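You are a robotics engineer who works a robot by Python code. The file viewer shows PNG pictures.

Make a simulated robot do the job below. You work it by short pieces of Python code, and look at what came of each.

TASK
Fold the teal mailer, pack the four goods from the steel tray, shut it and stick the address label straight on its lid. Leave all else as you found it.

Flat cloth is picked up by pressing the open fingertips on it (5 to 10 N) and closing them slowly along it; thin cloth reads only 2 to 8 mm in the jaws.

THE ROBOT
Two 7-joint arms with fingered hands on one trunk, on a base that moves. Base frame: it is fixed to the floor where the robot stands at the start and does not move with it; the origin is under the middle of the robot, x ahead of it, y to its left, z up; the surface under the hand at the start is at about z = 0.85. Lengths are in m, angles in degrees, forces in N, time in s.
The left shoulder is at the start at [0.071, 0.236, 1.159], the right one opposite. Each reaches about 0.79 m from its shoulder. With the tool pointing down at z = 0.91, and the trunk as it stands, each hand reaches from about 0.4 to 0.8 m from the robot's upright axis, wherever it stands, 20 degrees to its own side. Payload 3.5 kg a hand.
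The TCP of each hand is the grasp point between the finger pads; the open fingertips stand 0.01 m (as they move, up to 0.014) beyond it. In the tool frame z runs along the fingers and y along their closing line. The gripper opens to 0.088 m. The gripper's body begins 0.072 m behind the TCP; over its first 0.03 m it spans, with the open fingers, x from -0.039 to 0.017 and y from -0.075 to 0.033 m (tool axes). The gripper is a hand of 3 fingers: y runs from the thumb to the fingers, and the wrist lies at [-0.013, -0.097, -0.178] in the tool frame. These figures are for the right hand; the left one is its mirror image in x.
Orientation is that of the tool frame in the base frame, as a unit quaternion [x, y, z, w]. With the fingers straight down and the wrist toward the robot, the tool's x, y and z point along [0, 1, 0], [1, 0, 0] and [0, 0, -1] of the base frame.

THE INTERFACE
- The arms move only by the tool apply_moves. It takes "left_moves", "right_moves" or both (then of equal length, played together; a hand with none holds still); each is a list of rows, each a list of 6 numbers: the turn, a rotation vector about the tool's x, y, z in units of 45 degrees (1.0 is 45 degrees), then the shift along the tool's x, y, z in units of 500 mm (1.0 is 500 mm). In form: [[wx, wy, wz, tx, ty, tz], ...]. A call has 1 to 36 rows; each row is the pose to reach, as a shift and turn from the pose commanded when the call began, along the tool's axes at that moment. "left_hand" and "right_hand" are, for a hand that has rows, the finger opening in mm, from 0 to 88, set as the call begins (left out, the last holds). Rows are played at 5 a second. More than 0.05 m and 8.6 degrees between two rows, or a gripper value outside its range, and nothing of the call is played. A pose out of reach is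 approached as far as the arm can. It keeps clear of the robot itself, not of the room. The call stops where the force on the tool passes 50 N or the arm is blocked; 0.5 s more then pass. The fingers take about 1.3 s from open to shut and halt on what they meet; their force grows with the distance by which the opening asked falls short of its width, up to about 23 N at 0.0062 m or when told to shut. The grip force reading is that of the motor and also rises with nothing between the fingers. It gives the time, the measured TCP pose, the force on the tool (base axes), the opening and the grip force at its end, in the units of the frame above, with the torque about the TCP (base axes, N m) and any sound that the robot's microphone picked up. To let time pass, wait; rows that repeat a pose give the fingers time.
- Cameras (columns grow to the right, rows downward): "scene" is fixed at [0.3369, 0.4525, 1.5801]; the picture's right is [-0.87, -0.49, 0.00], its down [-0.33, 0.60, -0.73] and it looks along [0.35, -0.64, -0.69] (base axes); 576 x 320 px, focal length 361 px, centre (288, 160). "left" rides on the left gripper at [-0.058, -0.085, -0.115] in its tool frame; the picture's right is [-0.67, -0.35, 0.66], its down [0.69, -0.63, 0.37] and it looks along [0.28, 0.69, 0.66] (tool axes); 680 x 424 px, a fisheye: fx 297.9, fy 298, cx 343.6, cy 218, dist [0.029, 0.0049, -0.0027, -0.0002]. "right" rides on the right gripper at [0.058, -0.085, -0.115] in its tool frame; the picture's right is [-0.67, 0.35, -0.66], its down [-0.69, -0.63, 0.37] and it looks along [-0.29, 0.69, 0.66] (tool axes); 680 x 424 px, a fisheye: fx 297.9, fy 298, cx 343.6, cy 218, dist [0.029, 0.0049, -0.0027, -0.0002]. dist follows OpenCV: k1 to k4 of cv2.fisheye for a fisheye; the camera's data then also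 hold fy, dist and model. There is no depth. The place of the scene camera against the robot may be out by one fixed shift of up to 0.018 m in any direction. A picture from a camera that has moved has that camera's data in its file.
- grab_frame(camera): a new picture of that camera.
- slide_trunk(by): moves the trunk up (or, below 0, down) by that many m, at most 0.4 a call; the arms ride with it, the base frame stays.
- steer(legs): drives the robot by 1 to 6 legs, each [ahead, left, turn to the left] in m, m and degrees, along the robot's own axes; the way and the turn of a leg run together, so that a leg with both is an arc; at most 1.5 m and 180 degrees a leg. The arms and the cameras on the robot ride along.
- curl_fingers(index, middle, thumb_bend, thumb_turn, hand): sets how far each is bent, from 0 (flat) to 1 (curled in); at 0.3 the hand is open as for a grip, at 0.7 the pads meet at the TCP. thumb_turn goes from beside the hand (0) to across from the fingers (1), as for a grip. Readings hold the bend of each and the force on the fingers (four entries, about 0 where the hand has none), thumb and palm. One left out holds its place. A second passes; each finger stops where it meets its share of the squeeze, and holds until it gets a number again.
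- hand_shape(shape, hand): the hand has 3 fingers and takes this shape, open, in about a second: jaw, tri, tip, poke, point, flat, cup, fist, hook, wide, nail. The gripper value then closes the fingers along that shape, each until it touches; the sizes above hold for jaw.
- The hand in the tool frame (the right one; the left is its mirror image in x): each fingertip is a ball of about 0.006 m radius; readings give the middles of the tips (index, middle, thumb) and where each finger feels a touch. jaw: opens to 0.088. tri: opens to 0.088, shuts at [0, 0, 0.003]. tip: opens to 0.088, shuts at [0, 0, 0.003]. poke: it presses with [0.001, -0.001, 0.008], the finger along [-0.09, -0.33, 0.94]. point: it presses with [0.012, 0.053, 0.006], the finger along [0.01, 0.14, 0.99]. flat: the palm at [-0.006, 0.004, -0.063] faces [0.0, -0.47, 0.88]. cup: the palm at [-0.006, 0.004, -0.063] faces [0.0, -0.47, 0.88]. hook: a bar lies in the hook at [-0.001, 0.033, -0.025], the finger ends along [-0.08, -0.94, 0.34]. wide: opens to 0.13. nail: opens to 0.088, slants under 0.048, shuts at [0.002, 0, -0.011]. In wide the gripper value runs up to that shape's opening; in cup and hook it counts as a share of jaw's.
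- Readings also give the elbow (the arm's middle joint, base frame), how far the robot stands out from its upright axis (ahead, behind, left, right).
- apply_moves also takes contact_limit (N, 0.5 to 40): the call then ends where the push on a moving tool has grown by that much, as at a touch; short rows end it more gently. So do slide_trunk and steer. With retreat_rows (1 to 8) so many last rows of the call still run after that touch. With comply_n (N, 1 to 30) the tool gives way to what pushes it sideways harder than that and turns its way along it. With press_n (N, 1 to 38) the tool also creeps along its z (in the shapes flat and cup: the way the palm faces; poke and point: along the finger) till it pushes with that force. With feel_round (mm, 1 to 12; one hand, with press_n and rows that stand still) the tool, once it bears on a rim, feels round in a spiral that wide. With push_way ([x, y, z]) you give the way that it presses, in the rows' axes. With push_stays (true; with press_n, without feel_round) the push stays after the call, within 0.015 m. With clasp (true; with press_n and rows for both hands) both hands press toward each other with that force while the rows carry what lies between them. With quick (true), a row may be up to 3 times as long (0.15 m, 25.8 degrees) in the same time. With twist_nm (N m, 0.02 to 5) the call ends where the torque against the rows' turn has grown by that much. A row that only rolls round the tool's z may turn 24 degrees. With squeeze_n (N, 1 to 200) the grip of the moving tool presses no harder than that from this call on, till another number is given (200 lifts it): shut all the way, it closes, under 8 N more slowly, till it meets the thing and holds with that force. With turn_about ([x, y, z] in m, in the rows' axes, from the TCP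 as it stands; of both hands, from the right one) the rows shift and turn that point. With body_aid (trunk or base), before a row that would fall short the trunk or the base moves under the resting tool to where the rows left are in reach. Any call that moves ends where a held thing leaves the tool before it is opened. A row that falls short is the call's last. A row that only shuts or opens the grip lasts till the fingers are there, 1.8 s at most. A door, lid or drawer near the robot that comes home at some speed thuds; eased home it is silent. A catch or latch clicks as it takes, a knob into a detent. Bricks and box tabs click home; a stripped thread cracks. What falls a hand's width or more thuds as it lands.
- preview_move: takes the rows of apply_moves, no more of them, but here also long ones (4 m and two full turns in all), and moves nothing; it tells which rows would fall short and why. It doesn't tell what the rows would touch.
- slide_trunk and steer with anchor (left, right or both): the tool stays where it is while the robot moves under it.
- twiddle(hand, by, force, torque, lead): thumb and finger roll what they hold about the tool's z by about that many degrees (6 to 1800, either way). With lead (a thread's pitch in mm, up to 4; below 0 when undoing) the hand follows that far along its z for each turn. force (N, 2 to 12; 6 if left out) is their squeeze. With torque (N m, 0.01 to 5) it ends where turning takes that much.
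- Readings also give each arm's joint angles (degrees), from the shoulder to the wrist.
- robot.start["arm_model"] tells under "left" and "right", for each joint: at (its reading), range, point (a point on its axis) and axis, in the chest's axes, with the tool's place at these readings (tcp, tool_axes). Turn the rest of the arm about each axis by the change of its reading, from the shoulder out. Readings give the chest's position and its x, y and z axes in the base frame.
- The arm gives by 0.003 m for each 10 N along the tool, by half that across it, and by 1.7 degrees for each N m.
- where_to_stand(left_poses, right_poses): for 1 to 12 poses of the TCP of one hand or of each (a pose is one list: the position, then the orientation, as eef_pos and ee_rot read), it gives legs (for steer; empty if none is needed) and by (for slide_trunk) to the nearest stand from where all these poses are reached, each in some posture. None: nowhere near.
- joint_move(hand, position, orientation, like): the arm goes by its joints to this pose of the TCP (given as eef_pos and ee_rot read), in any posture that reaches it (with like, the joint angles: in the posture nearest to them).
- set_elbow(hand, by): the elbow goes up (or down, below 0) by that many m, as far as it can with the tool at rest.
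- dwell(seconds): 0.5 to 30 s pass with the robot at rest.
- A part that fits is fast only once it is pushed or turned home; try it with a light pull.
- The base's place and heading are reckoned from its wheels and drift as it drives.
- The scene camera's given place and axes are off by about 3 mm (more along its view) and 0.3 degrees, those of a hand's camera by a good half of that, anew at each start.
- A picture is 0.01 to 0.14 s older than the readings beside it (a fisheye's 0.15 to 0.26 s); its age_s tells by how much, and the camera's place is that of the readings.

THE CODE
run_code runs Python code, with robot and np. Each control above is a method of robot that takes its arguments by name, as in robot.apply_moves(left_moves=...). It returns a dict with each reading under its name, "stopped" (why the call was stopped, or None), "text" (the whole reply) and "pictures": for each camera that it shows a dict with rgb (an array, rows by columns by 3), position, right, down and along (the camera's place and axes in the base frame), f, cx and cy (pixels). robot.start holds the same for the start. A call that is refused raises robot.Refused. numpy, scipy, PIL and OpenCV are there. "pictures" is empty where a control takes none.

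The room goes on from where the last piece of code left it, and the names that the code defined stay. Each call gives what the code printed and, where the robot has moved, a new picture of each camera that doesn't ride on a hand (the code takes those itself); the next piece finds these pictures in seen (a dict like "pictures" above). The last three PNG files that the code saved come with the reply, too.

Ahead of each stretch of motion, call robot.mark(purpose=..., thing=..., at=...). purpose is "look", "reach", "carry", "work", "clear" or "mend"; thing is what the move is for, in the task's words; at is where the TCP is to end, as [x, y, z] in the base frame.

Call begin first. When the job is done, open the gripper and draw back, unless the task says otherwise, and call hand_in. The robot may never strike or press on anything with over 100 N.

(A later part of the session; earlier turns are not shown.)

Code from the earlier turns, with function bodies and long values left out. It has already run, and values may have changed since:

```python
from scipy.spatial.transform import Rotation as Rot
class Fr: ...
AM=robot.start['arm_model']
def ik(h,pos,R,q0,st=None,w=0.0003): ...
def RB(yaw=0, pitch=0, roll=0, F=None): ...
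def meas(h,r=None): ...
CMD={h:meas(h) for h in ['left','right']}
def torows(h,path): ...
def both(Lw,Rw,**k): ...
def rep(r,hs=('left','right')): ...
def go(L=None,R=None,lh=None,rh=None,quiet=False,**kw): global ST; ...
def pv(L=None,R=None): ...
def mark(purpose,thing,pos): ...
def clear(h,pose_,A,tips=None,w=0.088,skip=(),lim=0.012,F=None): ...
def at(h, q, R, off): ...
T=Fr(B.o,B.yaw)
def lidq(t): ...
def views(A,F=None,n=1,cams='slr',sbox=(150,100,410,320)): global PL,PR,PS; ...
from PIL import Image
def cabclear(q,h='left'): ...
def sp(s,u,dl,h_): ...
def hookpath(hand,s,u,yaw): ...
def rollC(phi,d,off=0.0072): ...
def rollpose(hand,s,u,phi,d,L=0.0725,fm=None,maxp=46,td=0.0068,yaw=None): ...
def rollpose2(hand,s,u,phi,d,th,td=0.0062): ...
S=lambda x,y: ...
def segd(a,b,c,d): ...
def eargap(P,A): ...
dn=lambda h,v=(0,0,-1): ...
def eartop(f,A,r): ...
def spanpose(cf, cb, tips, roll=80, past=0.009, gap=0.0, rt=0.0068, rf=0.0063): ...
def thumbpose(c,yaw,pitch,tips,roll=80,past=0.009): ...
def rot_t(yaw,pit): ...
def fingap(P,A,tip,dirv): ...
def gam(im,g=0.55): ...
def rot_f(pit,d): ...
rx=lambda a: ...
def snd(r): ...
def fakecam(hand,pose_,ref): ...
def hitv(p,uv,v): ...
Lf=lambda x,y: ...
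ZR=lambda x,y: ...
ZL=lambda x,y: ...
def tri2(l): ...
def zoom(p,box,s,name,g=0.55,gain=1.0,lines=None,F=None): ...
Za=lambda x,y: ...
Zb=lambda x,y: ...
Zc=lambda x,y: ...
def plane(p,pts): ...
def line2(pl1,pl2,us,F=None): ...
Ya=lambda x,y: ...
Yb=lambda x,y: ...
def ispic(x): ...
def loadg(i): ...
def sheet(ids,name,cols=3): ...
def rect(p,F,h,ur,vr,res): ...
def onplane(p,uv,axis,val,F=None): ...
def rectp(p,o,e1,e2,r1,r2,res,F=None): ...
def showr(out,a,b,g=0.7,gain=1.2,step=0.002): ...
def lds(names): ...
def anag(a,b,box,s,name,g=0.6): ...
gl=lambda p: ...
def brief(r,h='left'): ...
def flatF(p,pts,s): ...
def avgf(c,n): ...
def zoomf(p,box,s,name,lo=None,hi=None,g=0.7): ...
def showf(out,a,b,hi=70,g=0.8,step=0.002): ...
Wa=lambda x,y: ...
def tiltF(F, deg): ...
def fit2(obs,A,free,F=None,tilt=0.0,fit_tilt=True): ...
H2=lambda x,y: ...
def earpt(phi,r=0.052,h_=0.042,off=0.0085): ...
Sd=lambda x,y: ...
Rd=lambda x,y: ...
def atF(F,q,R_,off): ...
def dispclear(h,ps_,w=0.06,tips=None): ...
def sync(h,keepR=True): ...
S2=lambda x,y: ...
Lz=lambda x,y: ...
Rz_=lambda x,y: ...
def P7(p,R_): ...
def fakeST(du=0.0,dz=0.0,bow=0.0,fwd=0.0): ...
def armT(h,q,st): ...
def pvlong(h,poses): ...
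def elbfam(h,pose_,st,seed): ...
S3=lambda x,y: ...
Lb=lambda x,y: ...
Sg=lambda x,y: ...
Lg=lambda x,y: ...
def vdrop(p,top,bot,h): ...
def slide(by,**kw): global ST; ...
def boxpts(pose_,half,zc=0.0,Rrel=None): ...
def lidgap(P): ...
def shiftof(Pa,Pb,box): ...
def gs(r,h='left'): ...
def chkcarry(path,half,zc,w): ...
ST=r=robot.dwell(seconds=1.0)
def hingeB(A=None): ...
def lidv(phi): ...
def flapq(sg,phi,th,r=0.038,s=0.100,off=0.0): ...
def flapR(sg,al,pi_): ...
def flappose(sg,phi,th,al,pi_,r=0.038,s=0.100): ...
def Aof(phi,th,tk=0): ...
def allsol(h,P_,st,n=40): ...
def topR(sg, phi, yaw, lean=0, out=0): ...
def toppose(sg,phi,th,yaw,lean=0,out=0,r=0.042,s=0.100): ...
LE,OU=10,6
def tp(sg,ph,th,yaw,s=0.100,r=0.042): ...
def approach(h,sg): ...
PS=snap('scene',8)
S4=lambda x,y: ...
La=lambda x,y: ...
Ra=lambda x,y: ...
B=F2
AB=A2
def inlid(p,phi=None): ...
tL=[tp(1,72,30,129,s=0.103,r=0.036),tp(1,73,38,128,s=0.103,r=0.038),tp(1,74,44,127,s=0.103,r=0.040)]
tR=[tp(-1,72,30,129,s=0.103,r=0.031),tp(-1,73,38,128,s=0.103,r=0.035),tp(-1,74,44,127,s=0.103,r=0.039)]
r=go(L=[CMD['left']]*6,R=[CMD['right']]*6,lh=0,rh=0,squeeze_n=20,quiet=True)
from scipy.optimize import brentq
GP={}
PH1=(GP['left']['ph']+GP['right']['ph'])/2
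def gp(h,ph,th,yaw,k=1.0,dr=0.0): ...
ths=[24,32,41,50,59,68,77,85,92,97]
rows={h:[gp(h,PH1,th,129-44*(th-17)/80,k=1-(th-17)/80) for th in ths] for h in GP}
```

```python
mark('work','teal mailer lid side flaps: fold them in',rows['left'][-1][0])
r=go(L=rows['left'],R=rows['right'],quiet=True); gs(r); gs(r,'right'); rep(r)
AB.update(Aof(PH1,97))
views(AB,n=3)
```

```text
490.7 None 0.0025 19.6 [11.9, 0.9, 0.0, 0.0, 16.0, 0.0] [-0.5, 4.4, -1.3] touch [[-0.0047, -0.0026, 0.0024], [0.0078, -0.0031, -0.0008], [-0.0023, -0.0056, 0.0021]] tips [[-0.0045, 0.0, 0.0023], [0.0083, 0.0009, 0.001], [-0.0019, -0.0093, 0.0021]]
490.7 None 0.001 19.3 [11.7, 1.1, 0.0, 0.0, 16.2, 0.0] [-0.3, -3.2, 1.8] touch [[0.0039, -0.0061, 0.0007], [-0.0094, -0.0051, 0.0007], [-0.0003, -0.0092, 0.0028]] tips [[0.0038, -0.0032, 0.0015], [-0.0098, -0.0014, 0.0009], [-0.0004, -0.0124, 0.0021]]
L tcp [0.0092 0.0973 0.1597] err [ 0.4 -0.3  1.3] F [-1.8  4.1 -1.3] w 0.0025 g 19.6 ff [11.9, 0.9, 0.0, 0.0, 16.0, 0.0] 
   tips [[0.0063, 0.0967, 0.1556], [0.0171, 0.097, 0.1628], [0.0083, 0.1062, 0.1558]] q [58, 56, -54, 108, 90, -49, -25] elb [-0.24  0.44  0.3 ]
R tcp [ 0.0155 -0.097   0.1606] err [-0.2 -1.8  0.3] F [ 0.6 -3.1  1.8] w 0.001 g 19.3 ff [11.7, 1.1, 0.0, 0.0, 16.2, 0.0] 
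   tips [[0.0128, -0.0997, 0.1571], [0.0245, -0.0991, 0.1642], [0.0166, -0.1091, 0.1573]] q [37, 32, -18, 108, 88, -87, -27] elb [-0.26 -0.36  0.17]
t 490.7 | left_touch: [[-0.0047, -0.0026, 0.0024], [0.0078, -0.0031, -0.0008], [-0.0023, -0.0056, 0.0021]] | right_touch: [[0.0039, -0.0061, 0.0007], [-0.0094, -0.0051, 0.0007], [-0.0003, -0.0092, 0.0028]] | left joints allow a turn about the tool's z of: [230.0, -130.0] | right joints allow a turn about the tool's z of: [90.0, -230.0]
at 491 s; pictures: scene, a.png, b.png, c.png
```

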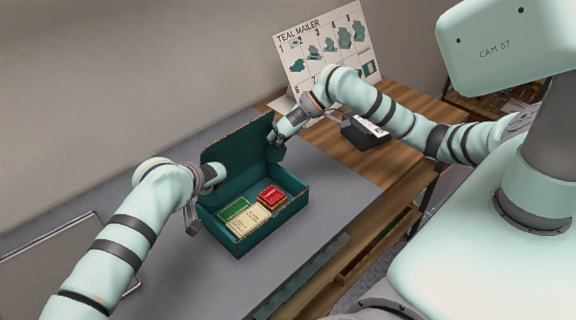

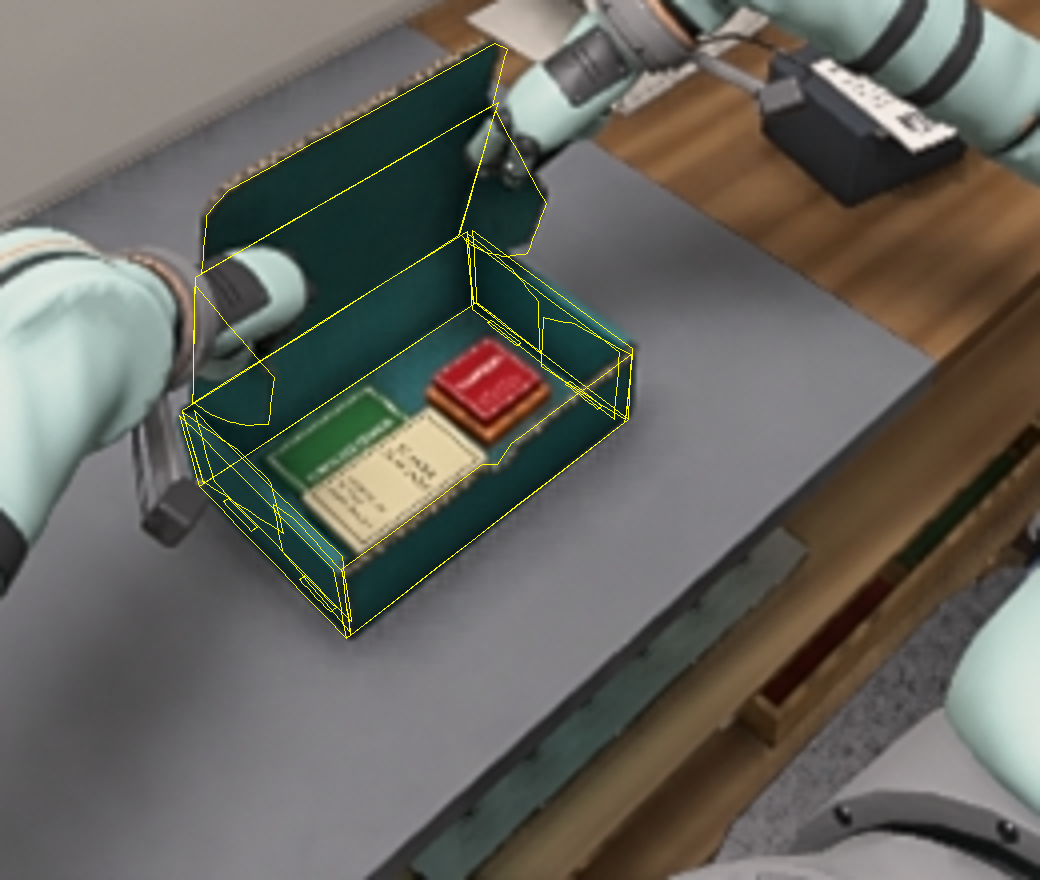

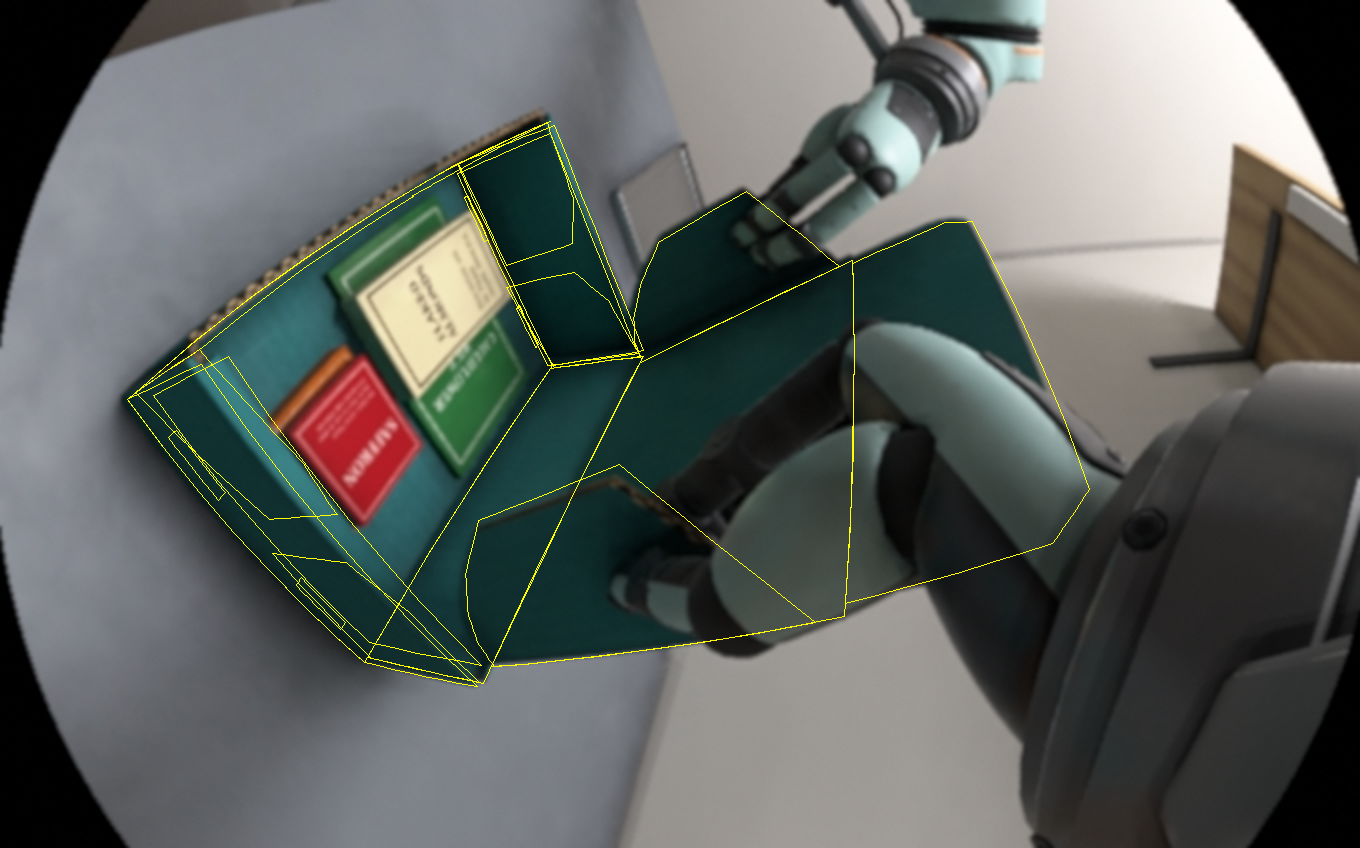

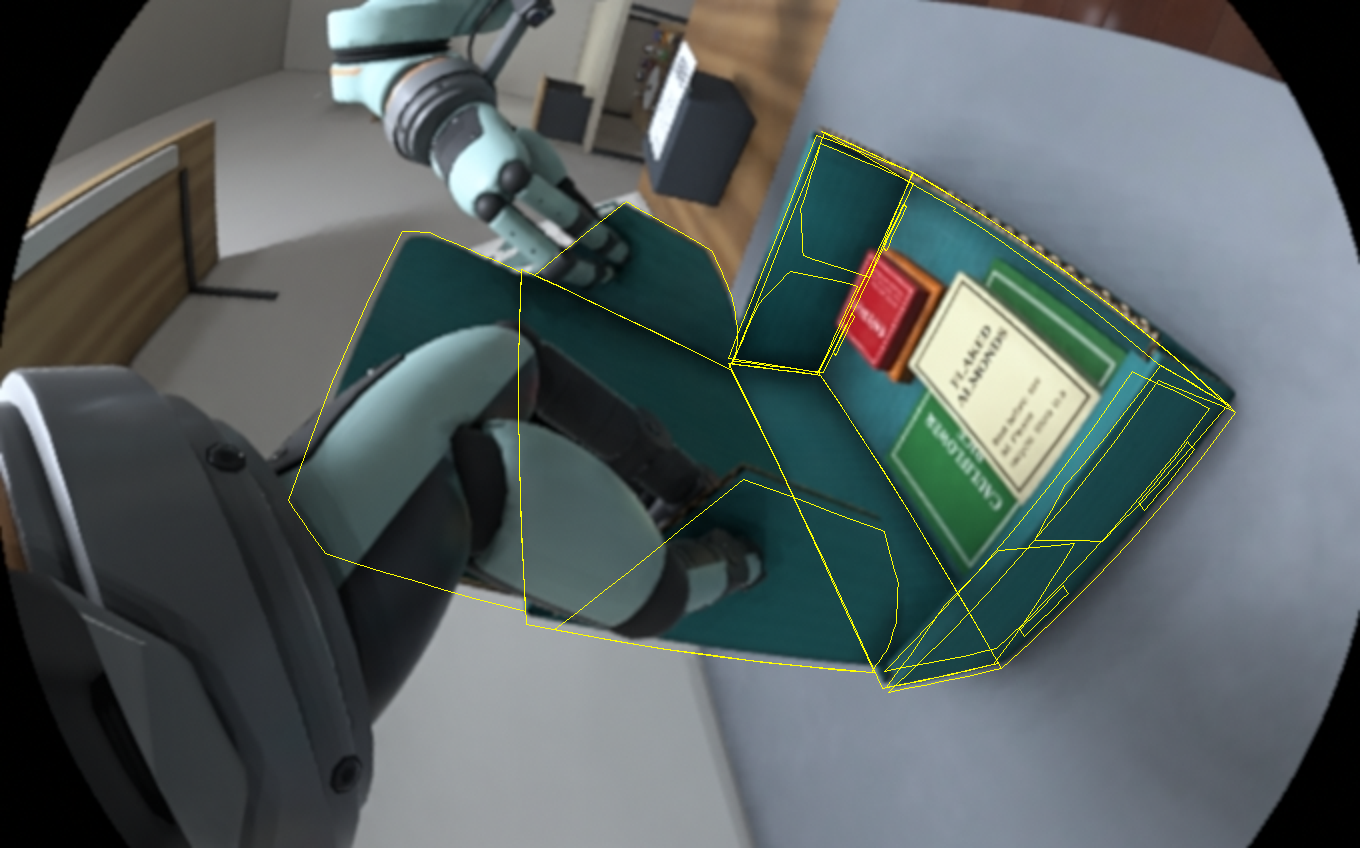

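```python
B=Fr(B.w([-0.002,-0.002,0]),B.yaw)
def swing(P_,d):
    H=B.w(hingeB()); Q=Rot.from_rotvec(-np.radians(d)*B.R[:,1]).as_matrix(); return (H+Q@(P_[0]-H),Q@P_[1])
n=10; tt=np.arange(1,n+1)/n; tt=0.5*tt+0.5*(3*tt**2-2*tt**3); dd=(PH1-29)*tt
rows={h:[swing(CMD[h],d) for d in dd] for h in ('left','right')}
ok=True
for h in rows:
    q=np.array(ST[h+'_joint angles'],float)
    for i,x in enumerate(rows[h]): q,e,_=ik(h,*x,q,ST)
    cl={k:v for k,v in clear(h,rows[h][-1],Aof(29,97),w=0.003,lim=0.010).items() if not k.startswith('fl')}
    print(h,B.l(rows[h][-1][0]).round(3),cl,q.round(),armT(h,q,ST),cabclear(q) if h=='left' else dispclear(h,rows[h][-1],0.003))
    if cl and min(cl.values())<3: ok=False
r=pv(L=rows['left'],R=rows['right'])
if ok and 'every row' in r['text']:
    mark('work','teal mailer lid: lower it with the flaps inside',rows['left'][-1][0])
    r=go(L=rows['left'],R=rows['right'],quiet=True); gs(r); gs(r,'right'); rep(r); snd(r)
    AB.update(Aof(29,95))
    views(AB,n=3)
```

```text
left [-0.032  0.1    0.09 ] {} [ 16.  43. -41. 118.  16. -21. -38.] (array([-0.465,  0.259,  0.37 ]), array([-0.381,  0.444,  0.146]), array([-0.194,  0.225,  0.148])) 100
right [-0.029 -0.093  0.096] {} [  4.  25. -21. 119.  55. -35. -85.] (array([-0.468, -0.222,  0.371]), array([-0.437, -0.34 ,  0.094]), array([-0.194, -0.199,  0.154])) (np.float64(0.153), 'wrist')
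preview: every row is in reach
left fingertips at the last pose, as now bent (base frame): [[0.687, 0.105, 0.938], [0.69, 0.104, 0.95], [0.691, 0.114, 0.939]]
right fingertips at the last pose, as now bent (base frame): [[0.633, -0.081, 0.943], [0.638, -0.08, 0.956], [0.633, -0.092, 0.945]]
493.2 None 0.0019 20.1 [13.4, 1.6, 0.1, 0.0, 17.6, 0.0] [0.0, 2.3, 2.0] touch [[-0.0047, -0.0027, 0.0016], [0.0078, -0.0025, 0.0002], [-0.0016, -0.0061, 0.0011]] tips [[-0.0045, 0.0, 0.0023], [0.0083, 0.0009, 0.001], [-0.001, -0.0103, 0.0024]]
493.2 None 0.0015 20.4 [13.2, 1.1, 0.0, 0.0, 17.7, 0.0] [-1.9, -1.9, -0.1] touch [[0.0044, -0.0066, 0.0017], [-0.0087, -0.0069, -0.0004], [0.0, -0.0094, 0.0015]] tips [[0.0042, -0.0042, 0.0004], [-0.008, -0.001, 0.0004], [-0.0004, -0.0124, 0.0021]]
L tcp [-0.0322  0.1002  0.0925] err [0.2 0.6 2.8] F [-0.7  2.2  2. ] w 0.0019 g 20.1 ff [13.4, 1.6, 0.1, 0.0, 17.6, 0.0] 
   tips [[-0.0315, 0.0996, 0.0875], [-0.0286, 0.0999, 0.1001], [-0.0295, 0.1101, 0.0896]] q [18, 44, -43, 118, 11, -20, -33] elb [-0.37  0.44  0.15]
R tcp [-0.0285 -0.093   0.0956] err [ 0.1  0.1 -0.2] F [-1.3 -2.4 -0.1] w 0.0015 g 20.4 ff [13.2, 1.1, 0.0, 0.0, 17.7, 0.0] 
   tips [[-0.0292, -0.0968, 0.091], [-0.0254, -0.0947, 0.1029], [-0.0255, -0.1051, 0.0938]] q [4, 24, -20, 119, 56, -36, -86] elb [-0.43 -0.35  0.09]
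t 493.2 | left_touch: [[-0.0047, -0.0027, 0.0016], [0.0078, -0.0025, 0.0002], [-0.0016, -0.0061, 0.0011]] | right_touch: [[0.0044, -0.0066, 0.0017], [-0.0087, -0.0069, -0.0004], [0.0, -0.0094, 0.0015]] | left joints allow a turn about the tool's z of: [230.0, -80.0] | right joints allow a turn about the tool's z of: [140.0, -300.0]
at 493 s; pictures: scene, a.png, b.png, c.png
```

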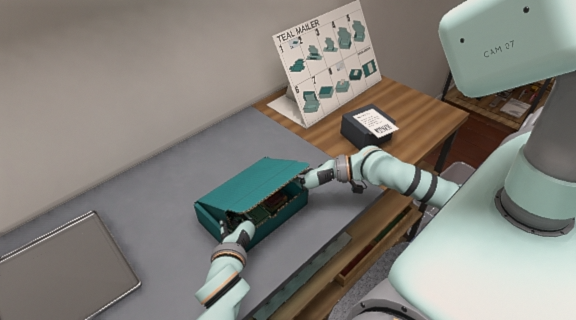

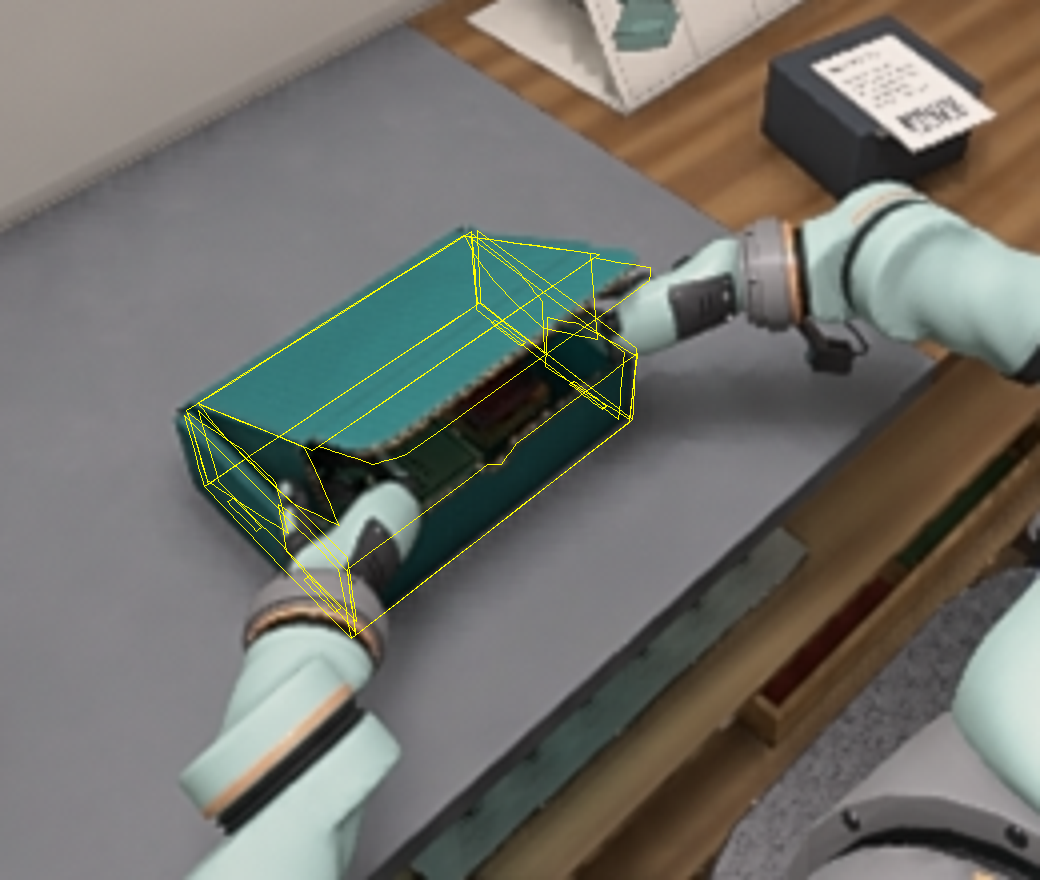

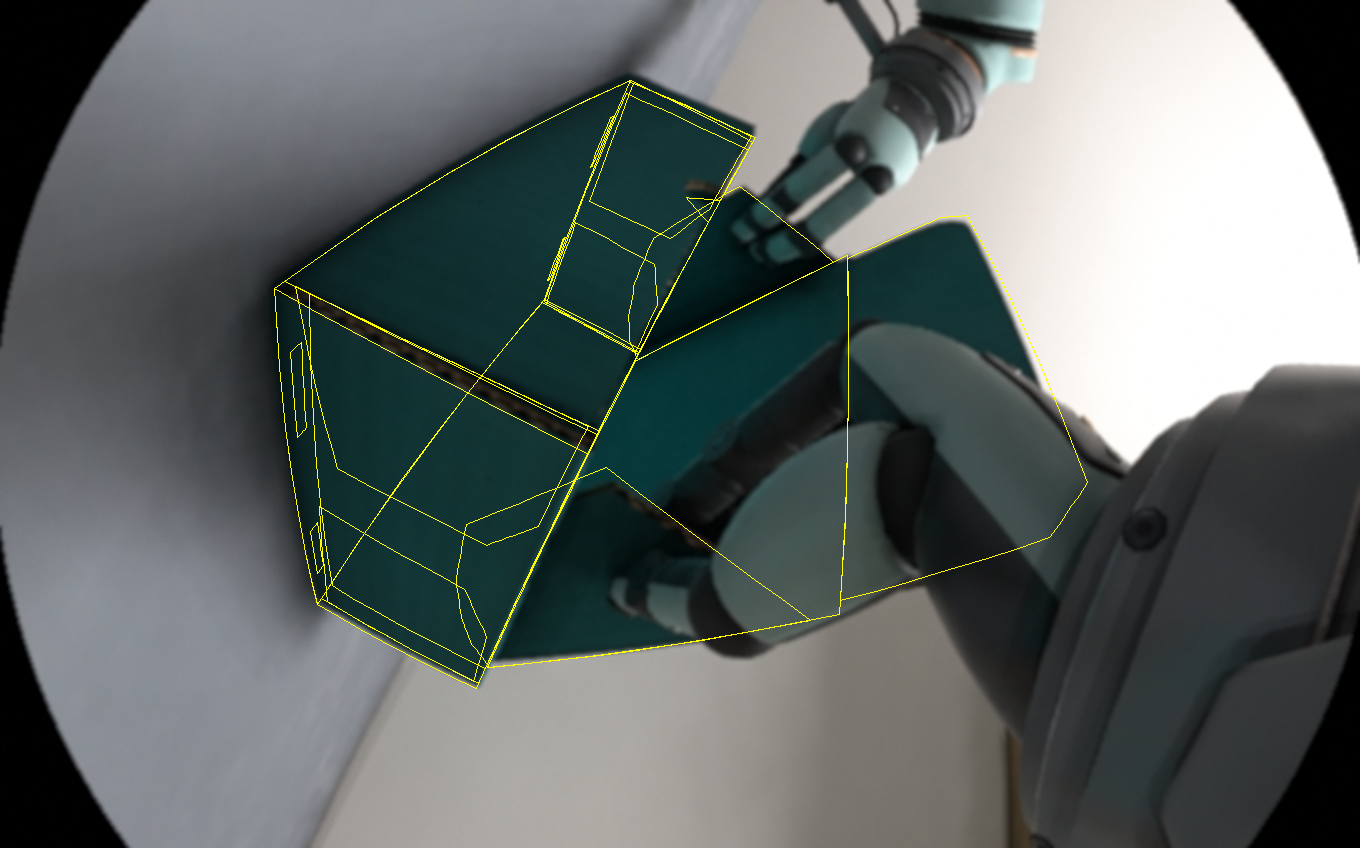

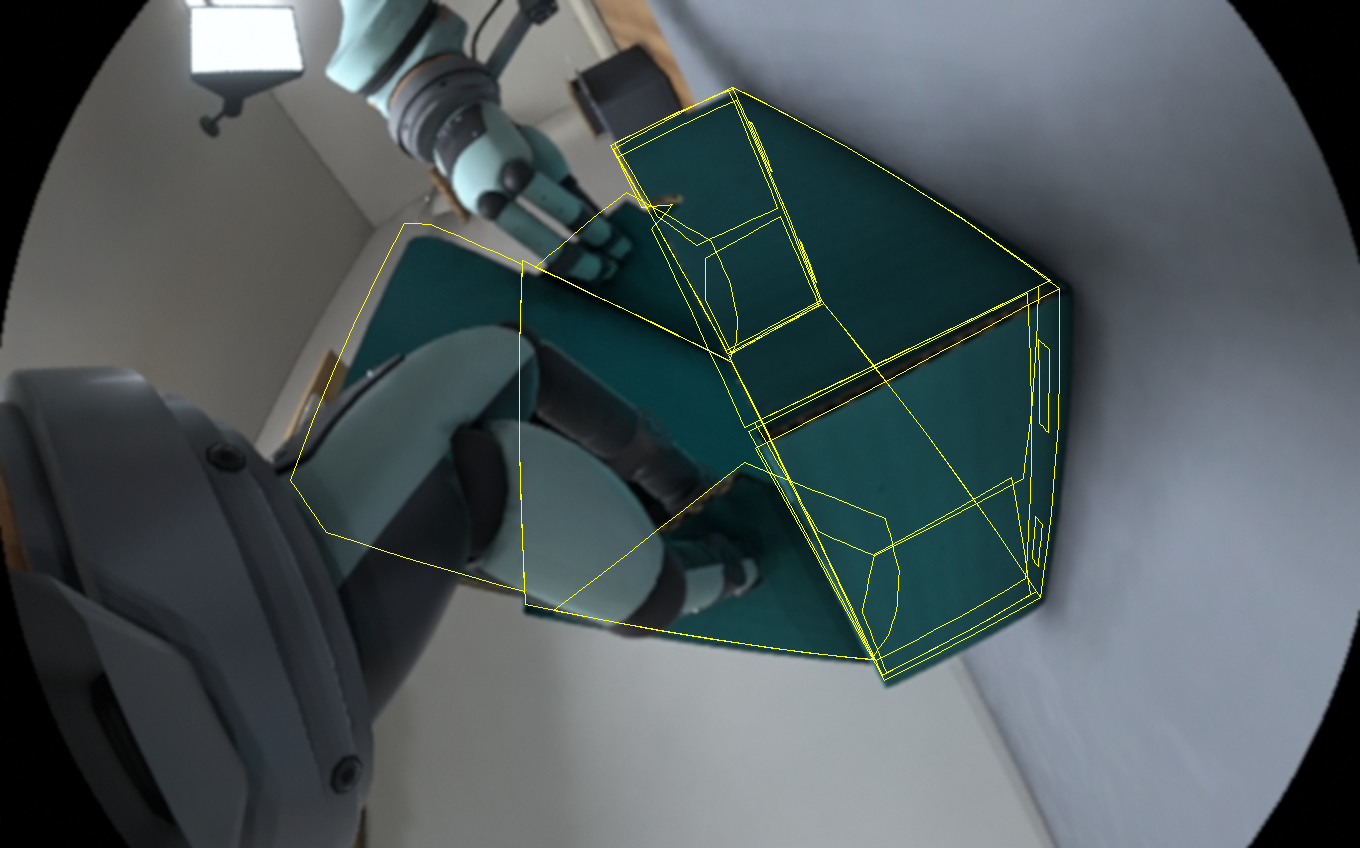

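```python
def flatR(f,ze,sg=1):
    f=np.radians(f); ze=np.radians(ze); m=np.array([np.sin(f),0,-np.cos(f)]); fd=np.cos(ze)*np.array([np.cos(f),0,np.sin(f)])+np.sin(ze)*np.array([0,-sg,0.])
    y=0.883*fd-0.469*m; z=0.469*fd+0.883*m; y/=np.linalg.norm(y); z/=np.linalg.norm(z)
    return B.R@np.stack([np.cross(y,z),y,z],1)
FT=np.array([0.002,0.089,-0.016])
def off(h,d): p,R_=CMD[h]; return (p+R_@np.array(d),R_)
def outw(P_,d): return (P_[0]+B.R@np.array(d),P_[1])
wL=[off('left',[0,-0.002,-0.045]),outw(off('left',[0,-0.002,-0.085]),[0,0.012,-0.004]),(B.w([-0.170,0.075,0.122]),flatR(30,30))]
Rpeg=RB(70,0,-2)
wR=[off('right',[0,-0.002,-0.043]),outw(off('right',[0,-0.002,-0.058]),[0,-0.055,0.0]),(B.w([-0.02,-0.19,0.125]),RB(82,0,-40)),(B.w([0.07,-0.155,0.115]),RB(74,0,-12))]
pL,pR=both(wL,wR,da=8.0); print(len(pL))
for h,path in (('left',pL),('right',pR)):
    q=np.array(ST[h+'_joint angles'],float)
    for i,x in enumerate(path):
        q,e,a_=ik(h,*x,q,ST); cl=clear(h,x,Aof(32,88),w=0.03,lim=0.008)
        if cl or e>0.5 or i%4==3: print(h,i,B.l(x[0]).round(3),cl,round(e,1),q.round(),armT(h,q,ST)[1],cabclear(q) if h=='left' else dispclear(h,x,0.03)[0])
    if h=='left':
        for tip,f in [((-0.085,-0.02,0.197),38),((-0.09,-0.02,0.14),34),((-0.072,-0.02,0.108),15),((-0.068,-0.02,0.084),0)]:
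            x=at(None,tip,flatR(f,30),FT); q,e,a_=ik(h,*x,q,ST); s0,e0,w0=armT(h,q,ST); print('   tuck',tip,q.round(),round(e,1),e0,w0,np.linalg.norm(w0-s0).round(2),cabclear(q),'cam',T.l(x[0]+x[1]@np.array([-0.058,-0.085,-0.115])).round(3))
    else:
        for u_,v_,h_ in [(0.105,-0.09,0.085),(0.095,-0.045,0.056)]:
            x=(B.w([u_,v_,h_]),Rpeg); q,e,a_=ik(h,*x,q,ST); print('   peg',q.round(),round(e,1),armT(h,q,ST)[1],clear(h,x,Aof(38,88),w=0.0,lim=0.02),dispclear(h,x,0.0))
pv(L=pL,R=pR);
```

```text
14
left 3 [-0.114  0.123  0.113] {} 0.0 [  3.  49. -38. 135.   8. -24. -31.] [-0.451  0.477  0.159] 86
left 7 [-0.152  0.118  0.119] {} 0.0 [-14.  37. -30. 138.   8. -18. -24.] [-0.537  0.428  0.127] 52
left 11 [-0.169  0.093  0.122] {} 0.0 [-23.  21. -30. 138.   9. -16. -19.] [-0.593  0.348  0.105] 30
   tuck (-0.085, -0.02, 0.197) [-13.   2. -33. 119.   2.  -6. -24.] 0.0 [-0.537  0.253  0.074] [-0.285  0.12   0.116] 0.35 -1 cam [-0.256  0.039  0.076]
   tuck (-0.09, -0.02, 0.14) [-15.   3. -34. 112.   1.   0. -25.] 0.0 [-0.548  0.257  0.077] [-0.295  0.12   0.073] 0.38 2 cam [-0.269  0.039  0.031]
   tuck (-0.072, -0.02, 0.108) [-16.  -2. -31. 118.  11. -28. -15.] 0.0 [-0.551  0.233  0.079] [-0.288  0.12   0.109] 0.35 4 cam [-0.277  0.039  0.061]
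   tuck (-0.068, -0.02, 0.084) [-16.  -8. -28. 122.  18. -52.  -7.] 0.0 [-0.546  0.203  0.082] [-0.277  0.12   0.14 ] 0.34 9 cam [-0.278  0.039  0.09 ]
right 0 [-0.051 -0.095  0.103] {'flR/thtip': 3} 0.0 [  0.  24. -20. 123.  55. -38. -84.] [-0.46  -0.335  0.091] 0.165
right 3 [-0.083 -0.153  0.114] {} 0.0 [ -7.  37. -15. 130.  65. -32. -88.] [-0.496 -0.396  0.126] 0.152
right 7 [-0.036 -0.188  0.124] {} 0.0 [ 11.  42. -11. 126.  70. -68. -42.] [-0.398 -0.415  0.15 ] 0.146
right 11 [ 0.036 -0.174  0.12 ] {} 0.0 [ 37.  41. -20. 100.  88. -85. -22.] [-0.28  -0.388  0.196] 0.172
   peg [ 58.  26. -32.  60.  95. -83. -21.] 0.0 [-0.194 -0.289  0.24 ] {} (np.float64(0.229), 'wrist')
   peg [ 58.  21. -35.  59.  90. -77. -21.] 0.0 [-0.195 -0.263  0.227] {'back/f0b': 11, 'back/f0tip': 11, 'back/thb': 4, 'back/thtip': 7, 'lid/f0b': 11, 'lid/f0tip': 13, 'lid/tha': 20, 'lid/thb': 4, 'lid/thtip': 7, 'lid/cam': 15, 'flR/cam': 15} (np.float64(0.245), 'wrist')
preview: every row is in reach
left fingertips at the last pose, as now bent (base frame): [[0.546, 0.118, 0.972], [0.555, 0.127, 0.977], [0.546, 0.126, 0.965]]
right fingertips at the last pose, as now bent (base frame): [[0.706, -0.167, 0.965], [0.717, -0.171, 0.969], [0.704, -0.177, 0.965]]
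at 493 s; pictures: scene
```

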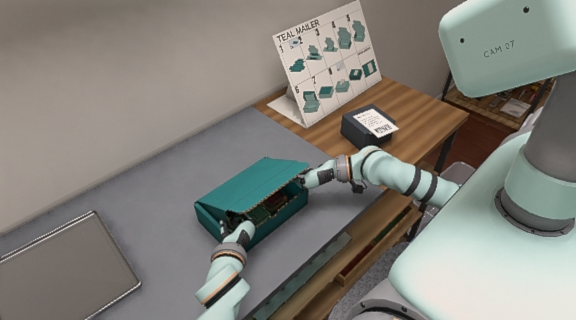

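```python
import linecache
ks=sorted([k for k in linecache.cache if k.startswith('code') and k[4:].isdigit()],key=lambda k:int(k[4:]))
print(ks[-6:])
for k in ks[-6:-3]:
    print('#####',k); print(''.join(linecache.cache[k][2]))
views(Aof(31,97,0),n=2)
```

```text
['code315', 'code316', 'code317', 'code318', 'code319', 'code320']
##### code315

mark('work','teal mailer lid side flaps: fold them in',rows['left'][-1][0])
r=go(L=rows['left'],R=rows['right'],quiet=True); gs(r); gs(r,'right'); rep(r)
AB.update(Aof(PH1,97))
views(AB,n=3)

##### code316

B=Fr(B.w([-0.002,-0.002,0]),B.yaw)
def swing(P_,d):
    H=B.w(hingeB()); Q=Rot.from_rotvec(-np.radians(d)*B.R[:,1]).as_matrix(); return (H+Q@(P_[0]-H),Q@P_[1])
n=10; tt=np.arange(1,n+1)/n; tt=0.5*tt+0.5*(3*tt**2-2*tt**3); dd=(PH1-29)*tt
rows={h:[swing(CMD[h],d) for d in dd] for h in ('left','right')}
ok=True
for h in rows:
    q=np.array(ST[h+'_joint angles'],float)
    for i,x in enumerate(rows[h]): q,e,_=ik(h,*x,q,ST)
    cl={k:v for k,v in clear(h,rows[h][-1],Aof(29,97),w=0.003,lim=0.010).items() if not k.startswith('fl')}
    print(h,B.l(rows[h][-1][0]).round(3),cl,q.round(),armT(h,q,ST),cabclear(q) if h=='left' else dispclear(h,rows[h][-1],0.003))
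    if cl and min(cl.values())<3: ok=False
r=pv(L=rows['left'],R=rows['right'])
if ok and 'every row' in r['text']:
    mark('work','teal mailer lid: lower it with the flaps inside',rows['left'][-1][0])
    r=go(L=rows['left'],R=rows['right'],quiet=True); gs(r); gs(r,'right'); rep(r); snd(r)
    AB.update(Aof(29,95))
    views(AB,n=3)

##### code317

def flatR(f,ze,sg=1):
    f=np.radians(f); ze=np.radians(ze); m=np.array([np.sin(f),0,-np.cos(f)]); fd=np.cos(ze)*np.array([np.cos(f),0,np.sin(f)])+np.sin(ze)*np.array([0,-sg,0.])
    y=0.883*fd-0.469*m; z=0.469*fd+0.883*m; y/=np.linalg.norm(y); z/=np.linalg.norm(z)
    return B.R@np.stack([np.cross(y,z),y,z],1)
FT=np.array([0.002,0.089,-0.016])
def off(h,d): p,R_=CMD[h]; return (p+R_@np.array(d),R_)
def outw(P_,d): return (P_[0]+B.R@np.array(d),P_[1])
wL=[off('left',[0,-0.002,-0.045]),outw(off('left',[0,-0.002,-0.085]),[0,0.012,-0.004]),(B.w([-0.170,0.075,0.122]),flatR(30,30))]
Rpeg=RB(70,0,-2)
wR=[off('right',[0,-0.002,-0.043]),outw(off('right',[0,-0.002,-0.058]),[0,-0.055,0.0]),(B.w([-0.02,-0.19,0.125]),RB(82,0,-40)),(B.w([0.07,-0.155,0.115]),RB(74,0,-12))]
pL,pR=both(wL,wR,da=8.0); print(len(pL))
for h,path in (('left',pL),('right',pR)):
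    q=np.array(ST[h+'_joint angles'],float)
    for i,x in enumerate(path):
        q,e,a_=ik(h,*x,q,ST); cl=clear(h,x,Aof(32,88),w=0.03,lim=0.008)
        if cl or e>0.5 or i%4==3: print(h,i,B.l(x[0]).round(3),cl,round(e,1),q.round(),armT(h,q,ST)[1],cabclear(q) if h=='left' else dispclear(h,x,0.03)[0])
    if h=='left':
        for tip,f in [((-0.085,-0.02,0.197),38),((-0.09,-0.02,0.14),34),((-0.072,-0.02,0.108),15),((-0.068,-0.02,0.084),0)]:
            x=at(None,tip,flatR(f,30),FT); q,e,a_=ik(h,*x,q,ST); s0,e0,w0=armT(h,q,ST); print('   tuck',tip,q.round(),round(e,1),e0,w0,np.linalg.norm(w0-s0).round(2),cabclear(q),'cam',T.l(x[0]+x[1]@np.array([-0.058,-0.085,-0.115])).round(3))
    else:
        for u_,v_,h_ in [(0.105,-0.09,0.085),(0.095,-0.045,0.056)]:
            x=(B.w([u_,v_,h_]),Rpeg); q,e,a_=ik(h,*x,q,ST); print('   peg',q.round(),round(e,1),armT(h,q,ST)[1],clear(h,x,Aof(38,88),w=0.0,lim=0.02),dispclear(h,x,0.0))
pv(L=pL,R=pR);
at 493 s; pictures: a.png, b.png, c.png
```

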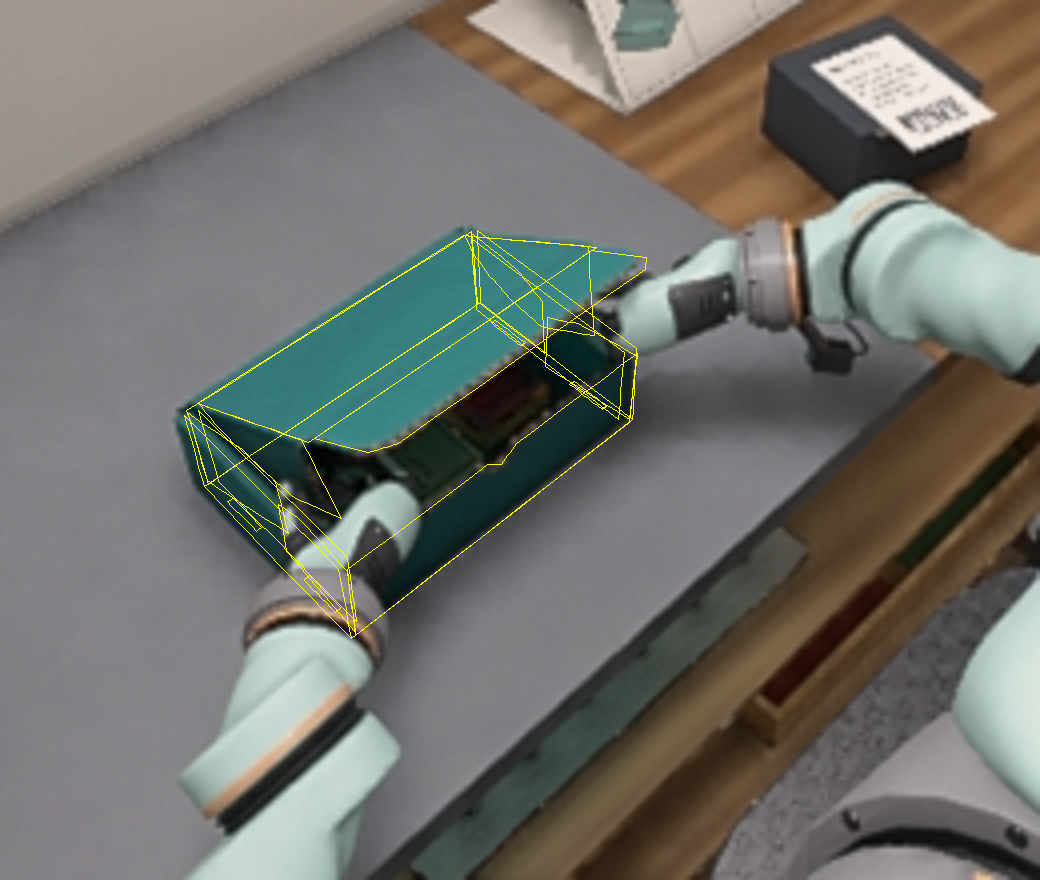

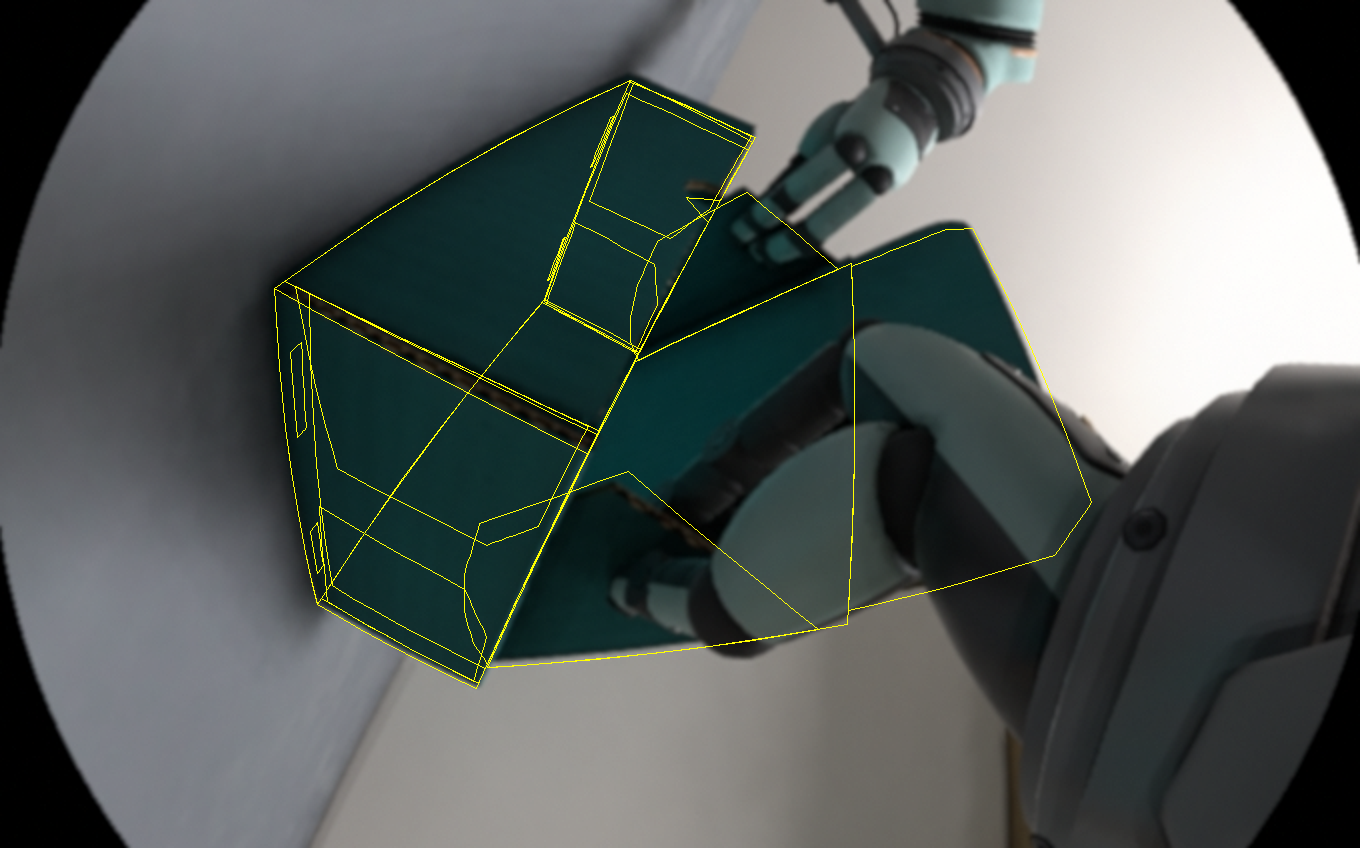

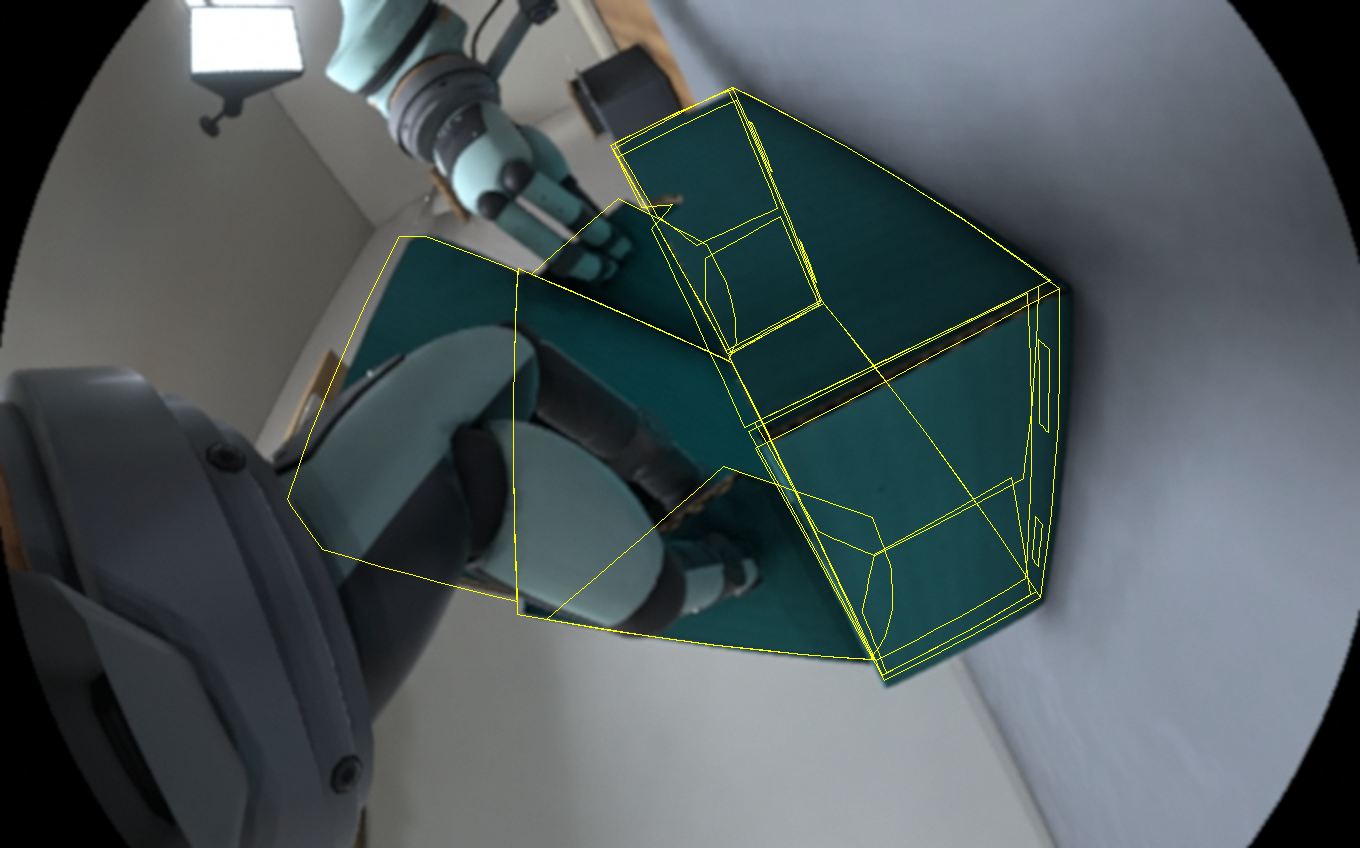

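```python
print({h:[np.round(x).tolist() for x in AM[h]['range']] for h in ('left','right')})
print({h:(ST[h+'_joint angles'],T.l(ST[h+'_elbow']).round(3)) for h in ('left','right')})
FTr=np.array([-0.002,0.089,-0.016])
RpegL=RB(-70,0,2)
wR=[off('right',[0,-0.002,-0.045]),outw(off('right',[0,-0.002,-0.085]),[0,-0.012,-0.004]),(B.w([-0.170,-0.075,0.122]),flatR(30,30,-1))]
wL=[off('left',[0,-0.002,-0.043]),outw(off('left',[0,-0.002,-0.058]),[0,0.055,0.0]),(B.w([-0.02,0.19,0.125]),RB(-82,0,40)),(B.w([0.07,0.155,0.115]),RB(-74,0,12))]
pL,pR=both(wL,wR,da=8.0); print(len(pL))
for h,path in (('left',pL),('right',pR)):
    q=np.array(ST[h+'_joint angles'],float)
    for i,x in enumerate(path):
        q,e,a_=ik(h,*x,q,ST); cl=clear(h,x,Aof(32,88),w=0.03,lim=0.008)
        if cl or e>0.5 or i%2==1: print(h,i,B.l(x[0]).round(3),cl,round(e,1),q.round(),armT(h,q,ST)[1],cabclear(q) if h=='left' else dispclear(h,x,0.03)[0])
    if h=='right':
        for tip,f in [((-0.085,0.02,0.197),38),((-0.09,0.02,0.14),34),((-0.072,0.02,0.108),15),((-0.068,0.02,0.084),0)]:
            x=at(None,tip,flatR(f,30,-1),FTr); q,e,a_=ik(h,*x,q,ST); s0,e0,w0=armT(h,q,ST); print('   tuck',tip,q.round(),round(e,1),e0,w0,np.linalg.norm(w0-s0).round(2),'cam',T.l(x[0]+x[1]@np.array([0.058,-0.085,-0.115])).round(3))
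    else:
        for u_,v_,h_ in [(0.105,0.09,0.085),(0.095,0.045,0.056)]:
            x=(B.w([u_,v_,h_]),RpegL); q,e,a_=ik(h,*x,q,ST); print('   peg',q.round(),round(e,1),armT(h,q,ST)[1],clear(h,x,Aof(38,88),w=0.0,lim=0.02),cabclear(q))
r=robot.preview_move(left_moves=torows('left',pL),right_moves=torows('right',pR)); print(r['text'])
Image.fromarray(PS['rgb']).resize((1152,640),Image.BICUBIC).save('a.png')
```

```text
{'left': [[-66.0, 170.0], [-23.0, 147.0], [-147.0, 147.0], [2.0, 144.0], [-164.0, 164.0], [-164.0, 164.0], [-172.0, 172.0]], 'right': [[-66.0, 170.0], [-23.0, 147.0], [-147.0, 147.0], [2.0, 144.0], [-164.0, 164.0], [-164.0, 164.0], [-172.0, 172.0]]}
{'left': ([17.5, 44.3, -42.7, 118.5, 11.4, -20.4, -32.7], array([-0.377,  0.449,  0.154])), 'right': ([3.7, 24.0, -20.4, 119.0, 55.9, -36.5, -85.6], array([-0.441, -0.336,  0.09 ]))}
14
left 1 [-0.072  0.106  0.103] {} 0.0 [ 11.  46. -41. 127.  10. -24. -32.] [-0.408  0.46   0.151] 90
left 3 [-0.087  0.159  0.108] {} 0.0 [  5.  56. -36. 129.  11. -15. -32.] [-0.438  0.5    0.188] 116
left 5 [-0.073  0.179  0.115] {} 0.0 [ 14.  64. -37. 132.  27. -29. -22.] [-0.401  0.519  0.229] 165
left 7 [-0.037  0.189  0.124] {} 0.0 [ 32.  67. -44. 127.  51. -41. -17.] [-0.341  0.518  0.271] 227
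left 9 [-0.001  0.187  0.124] {} 0.0 [ 46.  64. -49. 115.  74. -49. -18.] [-0.293  0.498  0.29 ] 266
left 11 [0.037 0.173 0.121] {} 0.0 [ 55.  57. -52. 100.  91. -57. -21.] [-0.25   0.463  0.293] 281
left 13 [0.07  0.155 0.115] {} 0.0 [ 61.  48. -54.  83. 103. -64. -23.] [-0.215  0.422  0.293] 288
   peg [ 69.  32. -59.  58. 112. -66. -25.] 0.0 [-0.175  0.335  0.291] {} 294
   peg [ 69.  26. -62.  55. 107. -60. -24.] 0.0 [-0.173  0.306  0.279] {'back/f0b': 11, 'back/f0tip': 11, 'back/thb': 4, 'back/thtip': 7, 'lid/f0b': 11, 'lid/f0tip': 13, 'lid/tha': 20, 'lid/thb': 4, 'lid/thtip': 7, 'lid/cam': 15, 'flL/cam': 15} 290
right 0 [-0.046 -0.095  0.102] {'flR/thtip': 3} 0.0 [  1.  24. -20. 122.  55. -38. -85.] [-0.456 -0.335  0.091] 0.162
right 1 [-0.067 -0.099  0.109] {} 0.0 [ -3.  25. -19. 127.  54. -39. -84.] [-0.475 -0.338  0.092] 0.173
right 3 [-0.111 -0.116  0.119] {} 0.0 [-11.  28. -18. 135.  55. -38. -83.] [-0.52  -0.354  0.104] 0.195
right 5 [-0.133 -0.115  0.12 ] {} 0.0 [-17.  24. -17. 137.  57. -34. -80.] [-0.557 -0.334  0.104] 0.212
right 7 [-0.151 -0.112  0.121] {} 0.0 [-23.  20. -17. 139.  58. -30. -77.] [-0.589 -0.309  0.106] 0.231
right 9 [-0.163 -0.104  0.122] {} 0.0 [-28.  14. -19. 139.  59. -27. -73.] [-0.614 -0.277  0.108] 0.25
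right 11 [-0.169 -0.091  0.122] {} 0.0 [-32.   7. -21. 139.  59. -25. -70.] [-0.63  -0.239  0.111] 0.268
right 13 [-0.17  -0.075  0.122] {} 0.0 [-34.   1. -23. 138.  58. -25. -67.] [-0.638 -0.202  0.116] 0.284
   tuck (-0.085, 0.02, 0.197) [-17.  -2. -28. 121.  54. -10. -76.] 0.0 [-0.555 -0.196  0.081] [-0.287 -0.098  0.116] 0.34 cam [-0.256 -0.017  0.076]
   tuck (-0.09, 0.02, 0.14) [-16.   5. -32. 114.  54.   1. -76.] 0.0 [-0.551 -0.232  0.079] [-0.297 -0.098  0.073] 0.37 cam [-0.269 -0.017  0.031]
   tuck (-0.072, 0.02, 0.108) [-25. -17. -21. 119.  40. -35. -53.] 0.0 [-0.577 -0.121  0.104] [-0.29  -0.098  0.109] 0.35 cam [-0.277 -0.017  0.061]
   tuck (-0.068, 0.02, 0.084) [-24. -21. -20. 123.  29. -56. -29.] 0.0 [-0.564 -0.101  0.108] [-0.279 -0.098  0.14 ] 0.33 cam [-0.279 -0.017  0.09 ]
every row is in reach
left fingertips at the last pose, as now bent (base frame): [[0.796, 0.13, 0.965], [0.809, 0.128, 0.969], [0.801, 0.14, 0.966]]
right fingertips at the last pose, as now bent (base frame): [[0.502, -0.018, 0.968], [0.505, -0.029, 0.974], [0.498, -0.025, 0.962]]
at 493 s; pictures: scene, a.png
```

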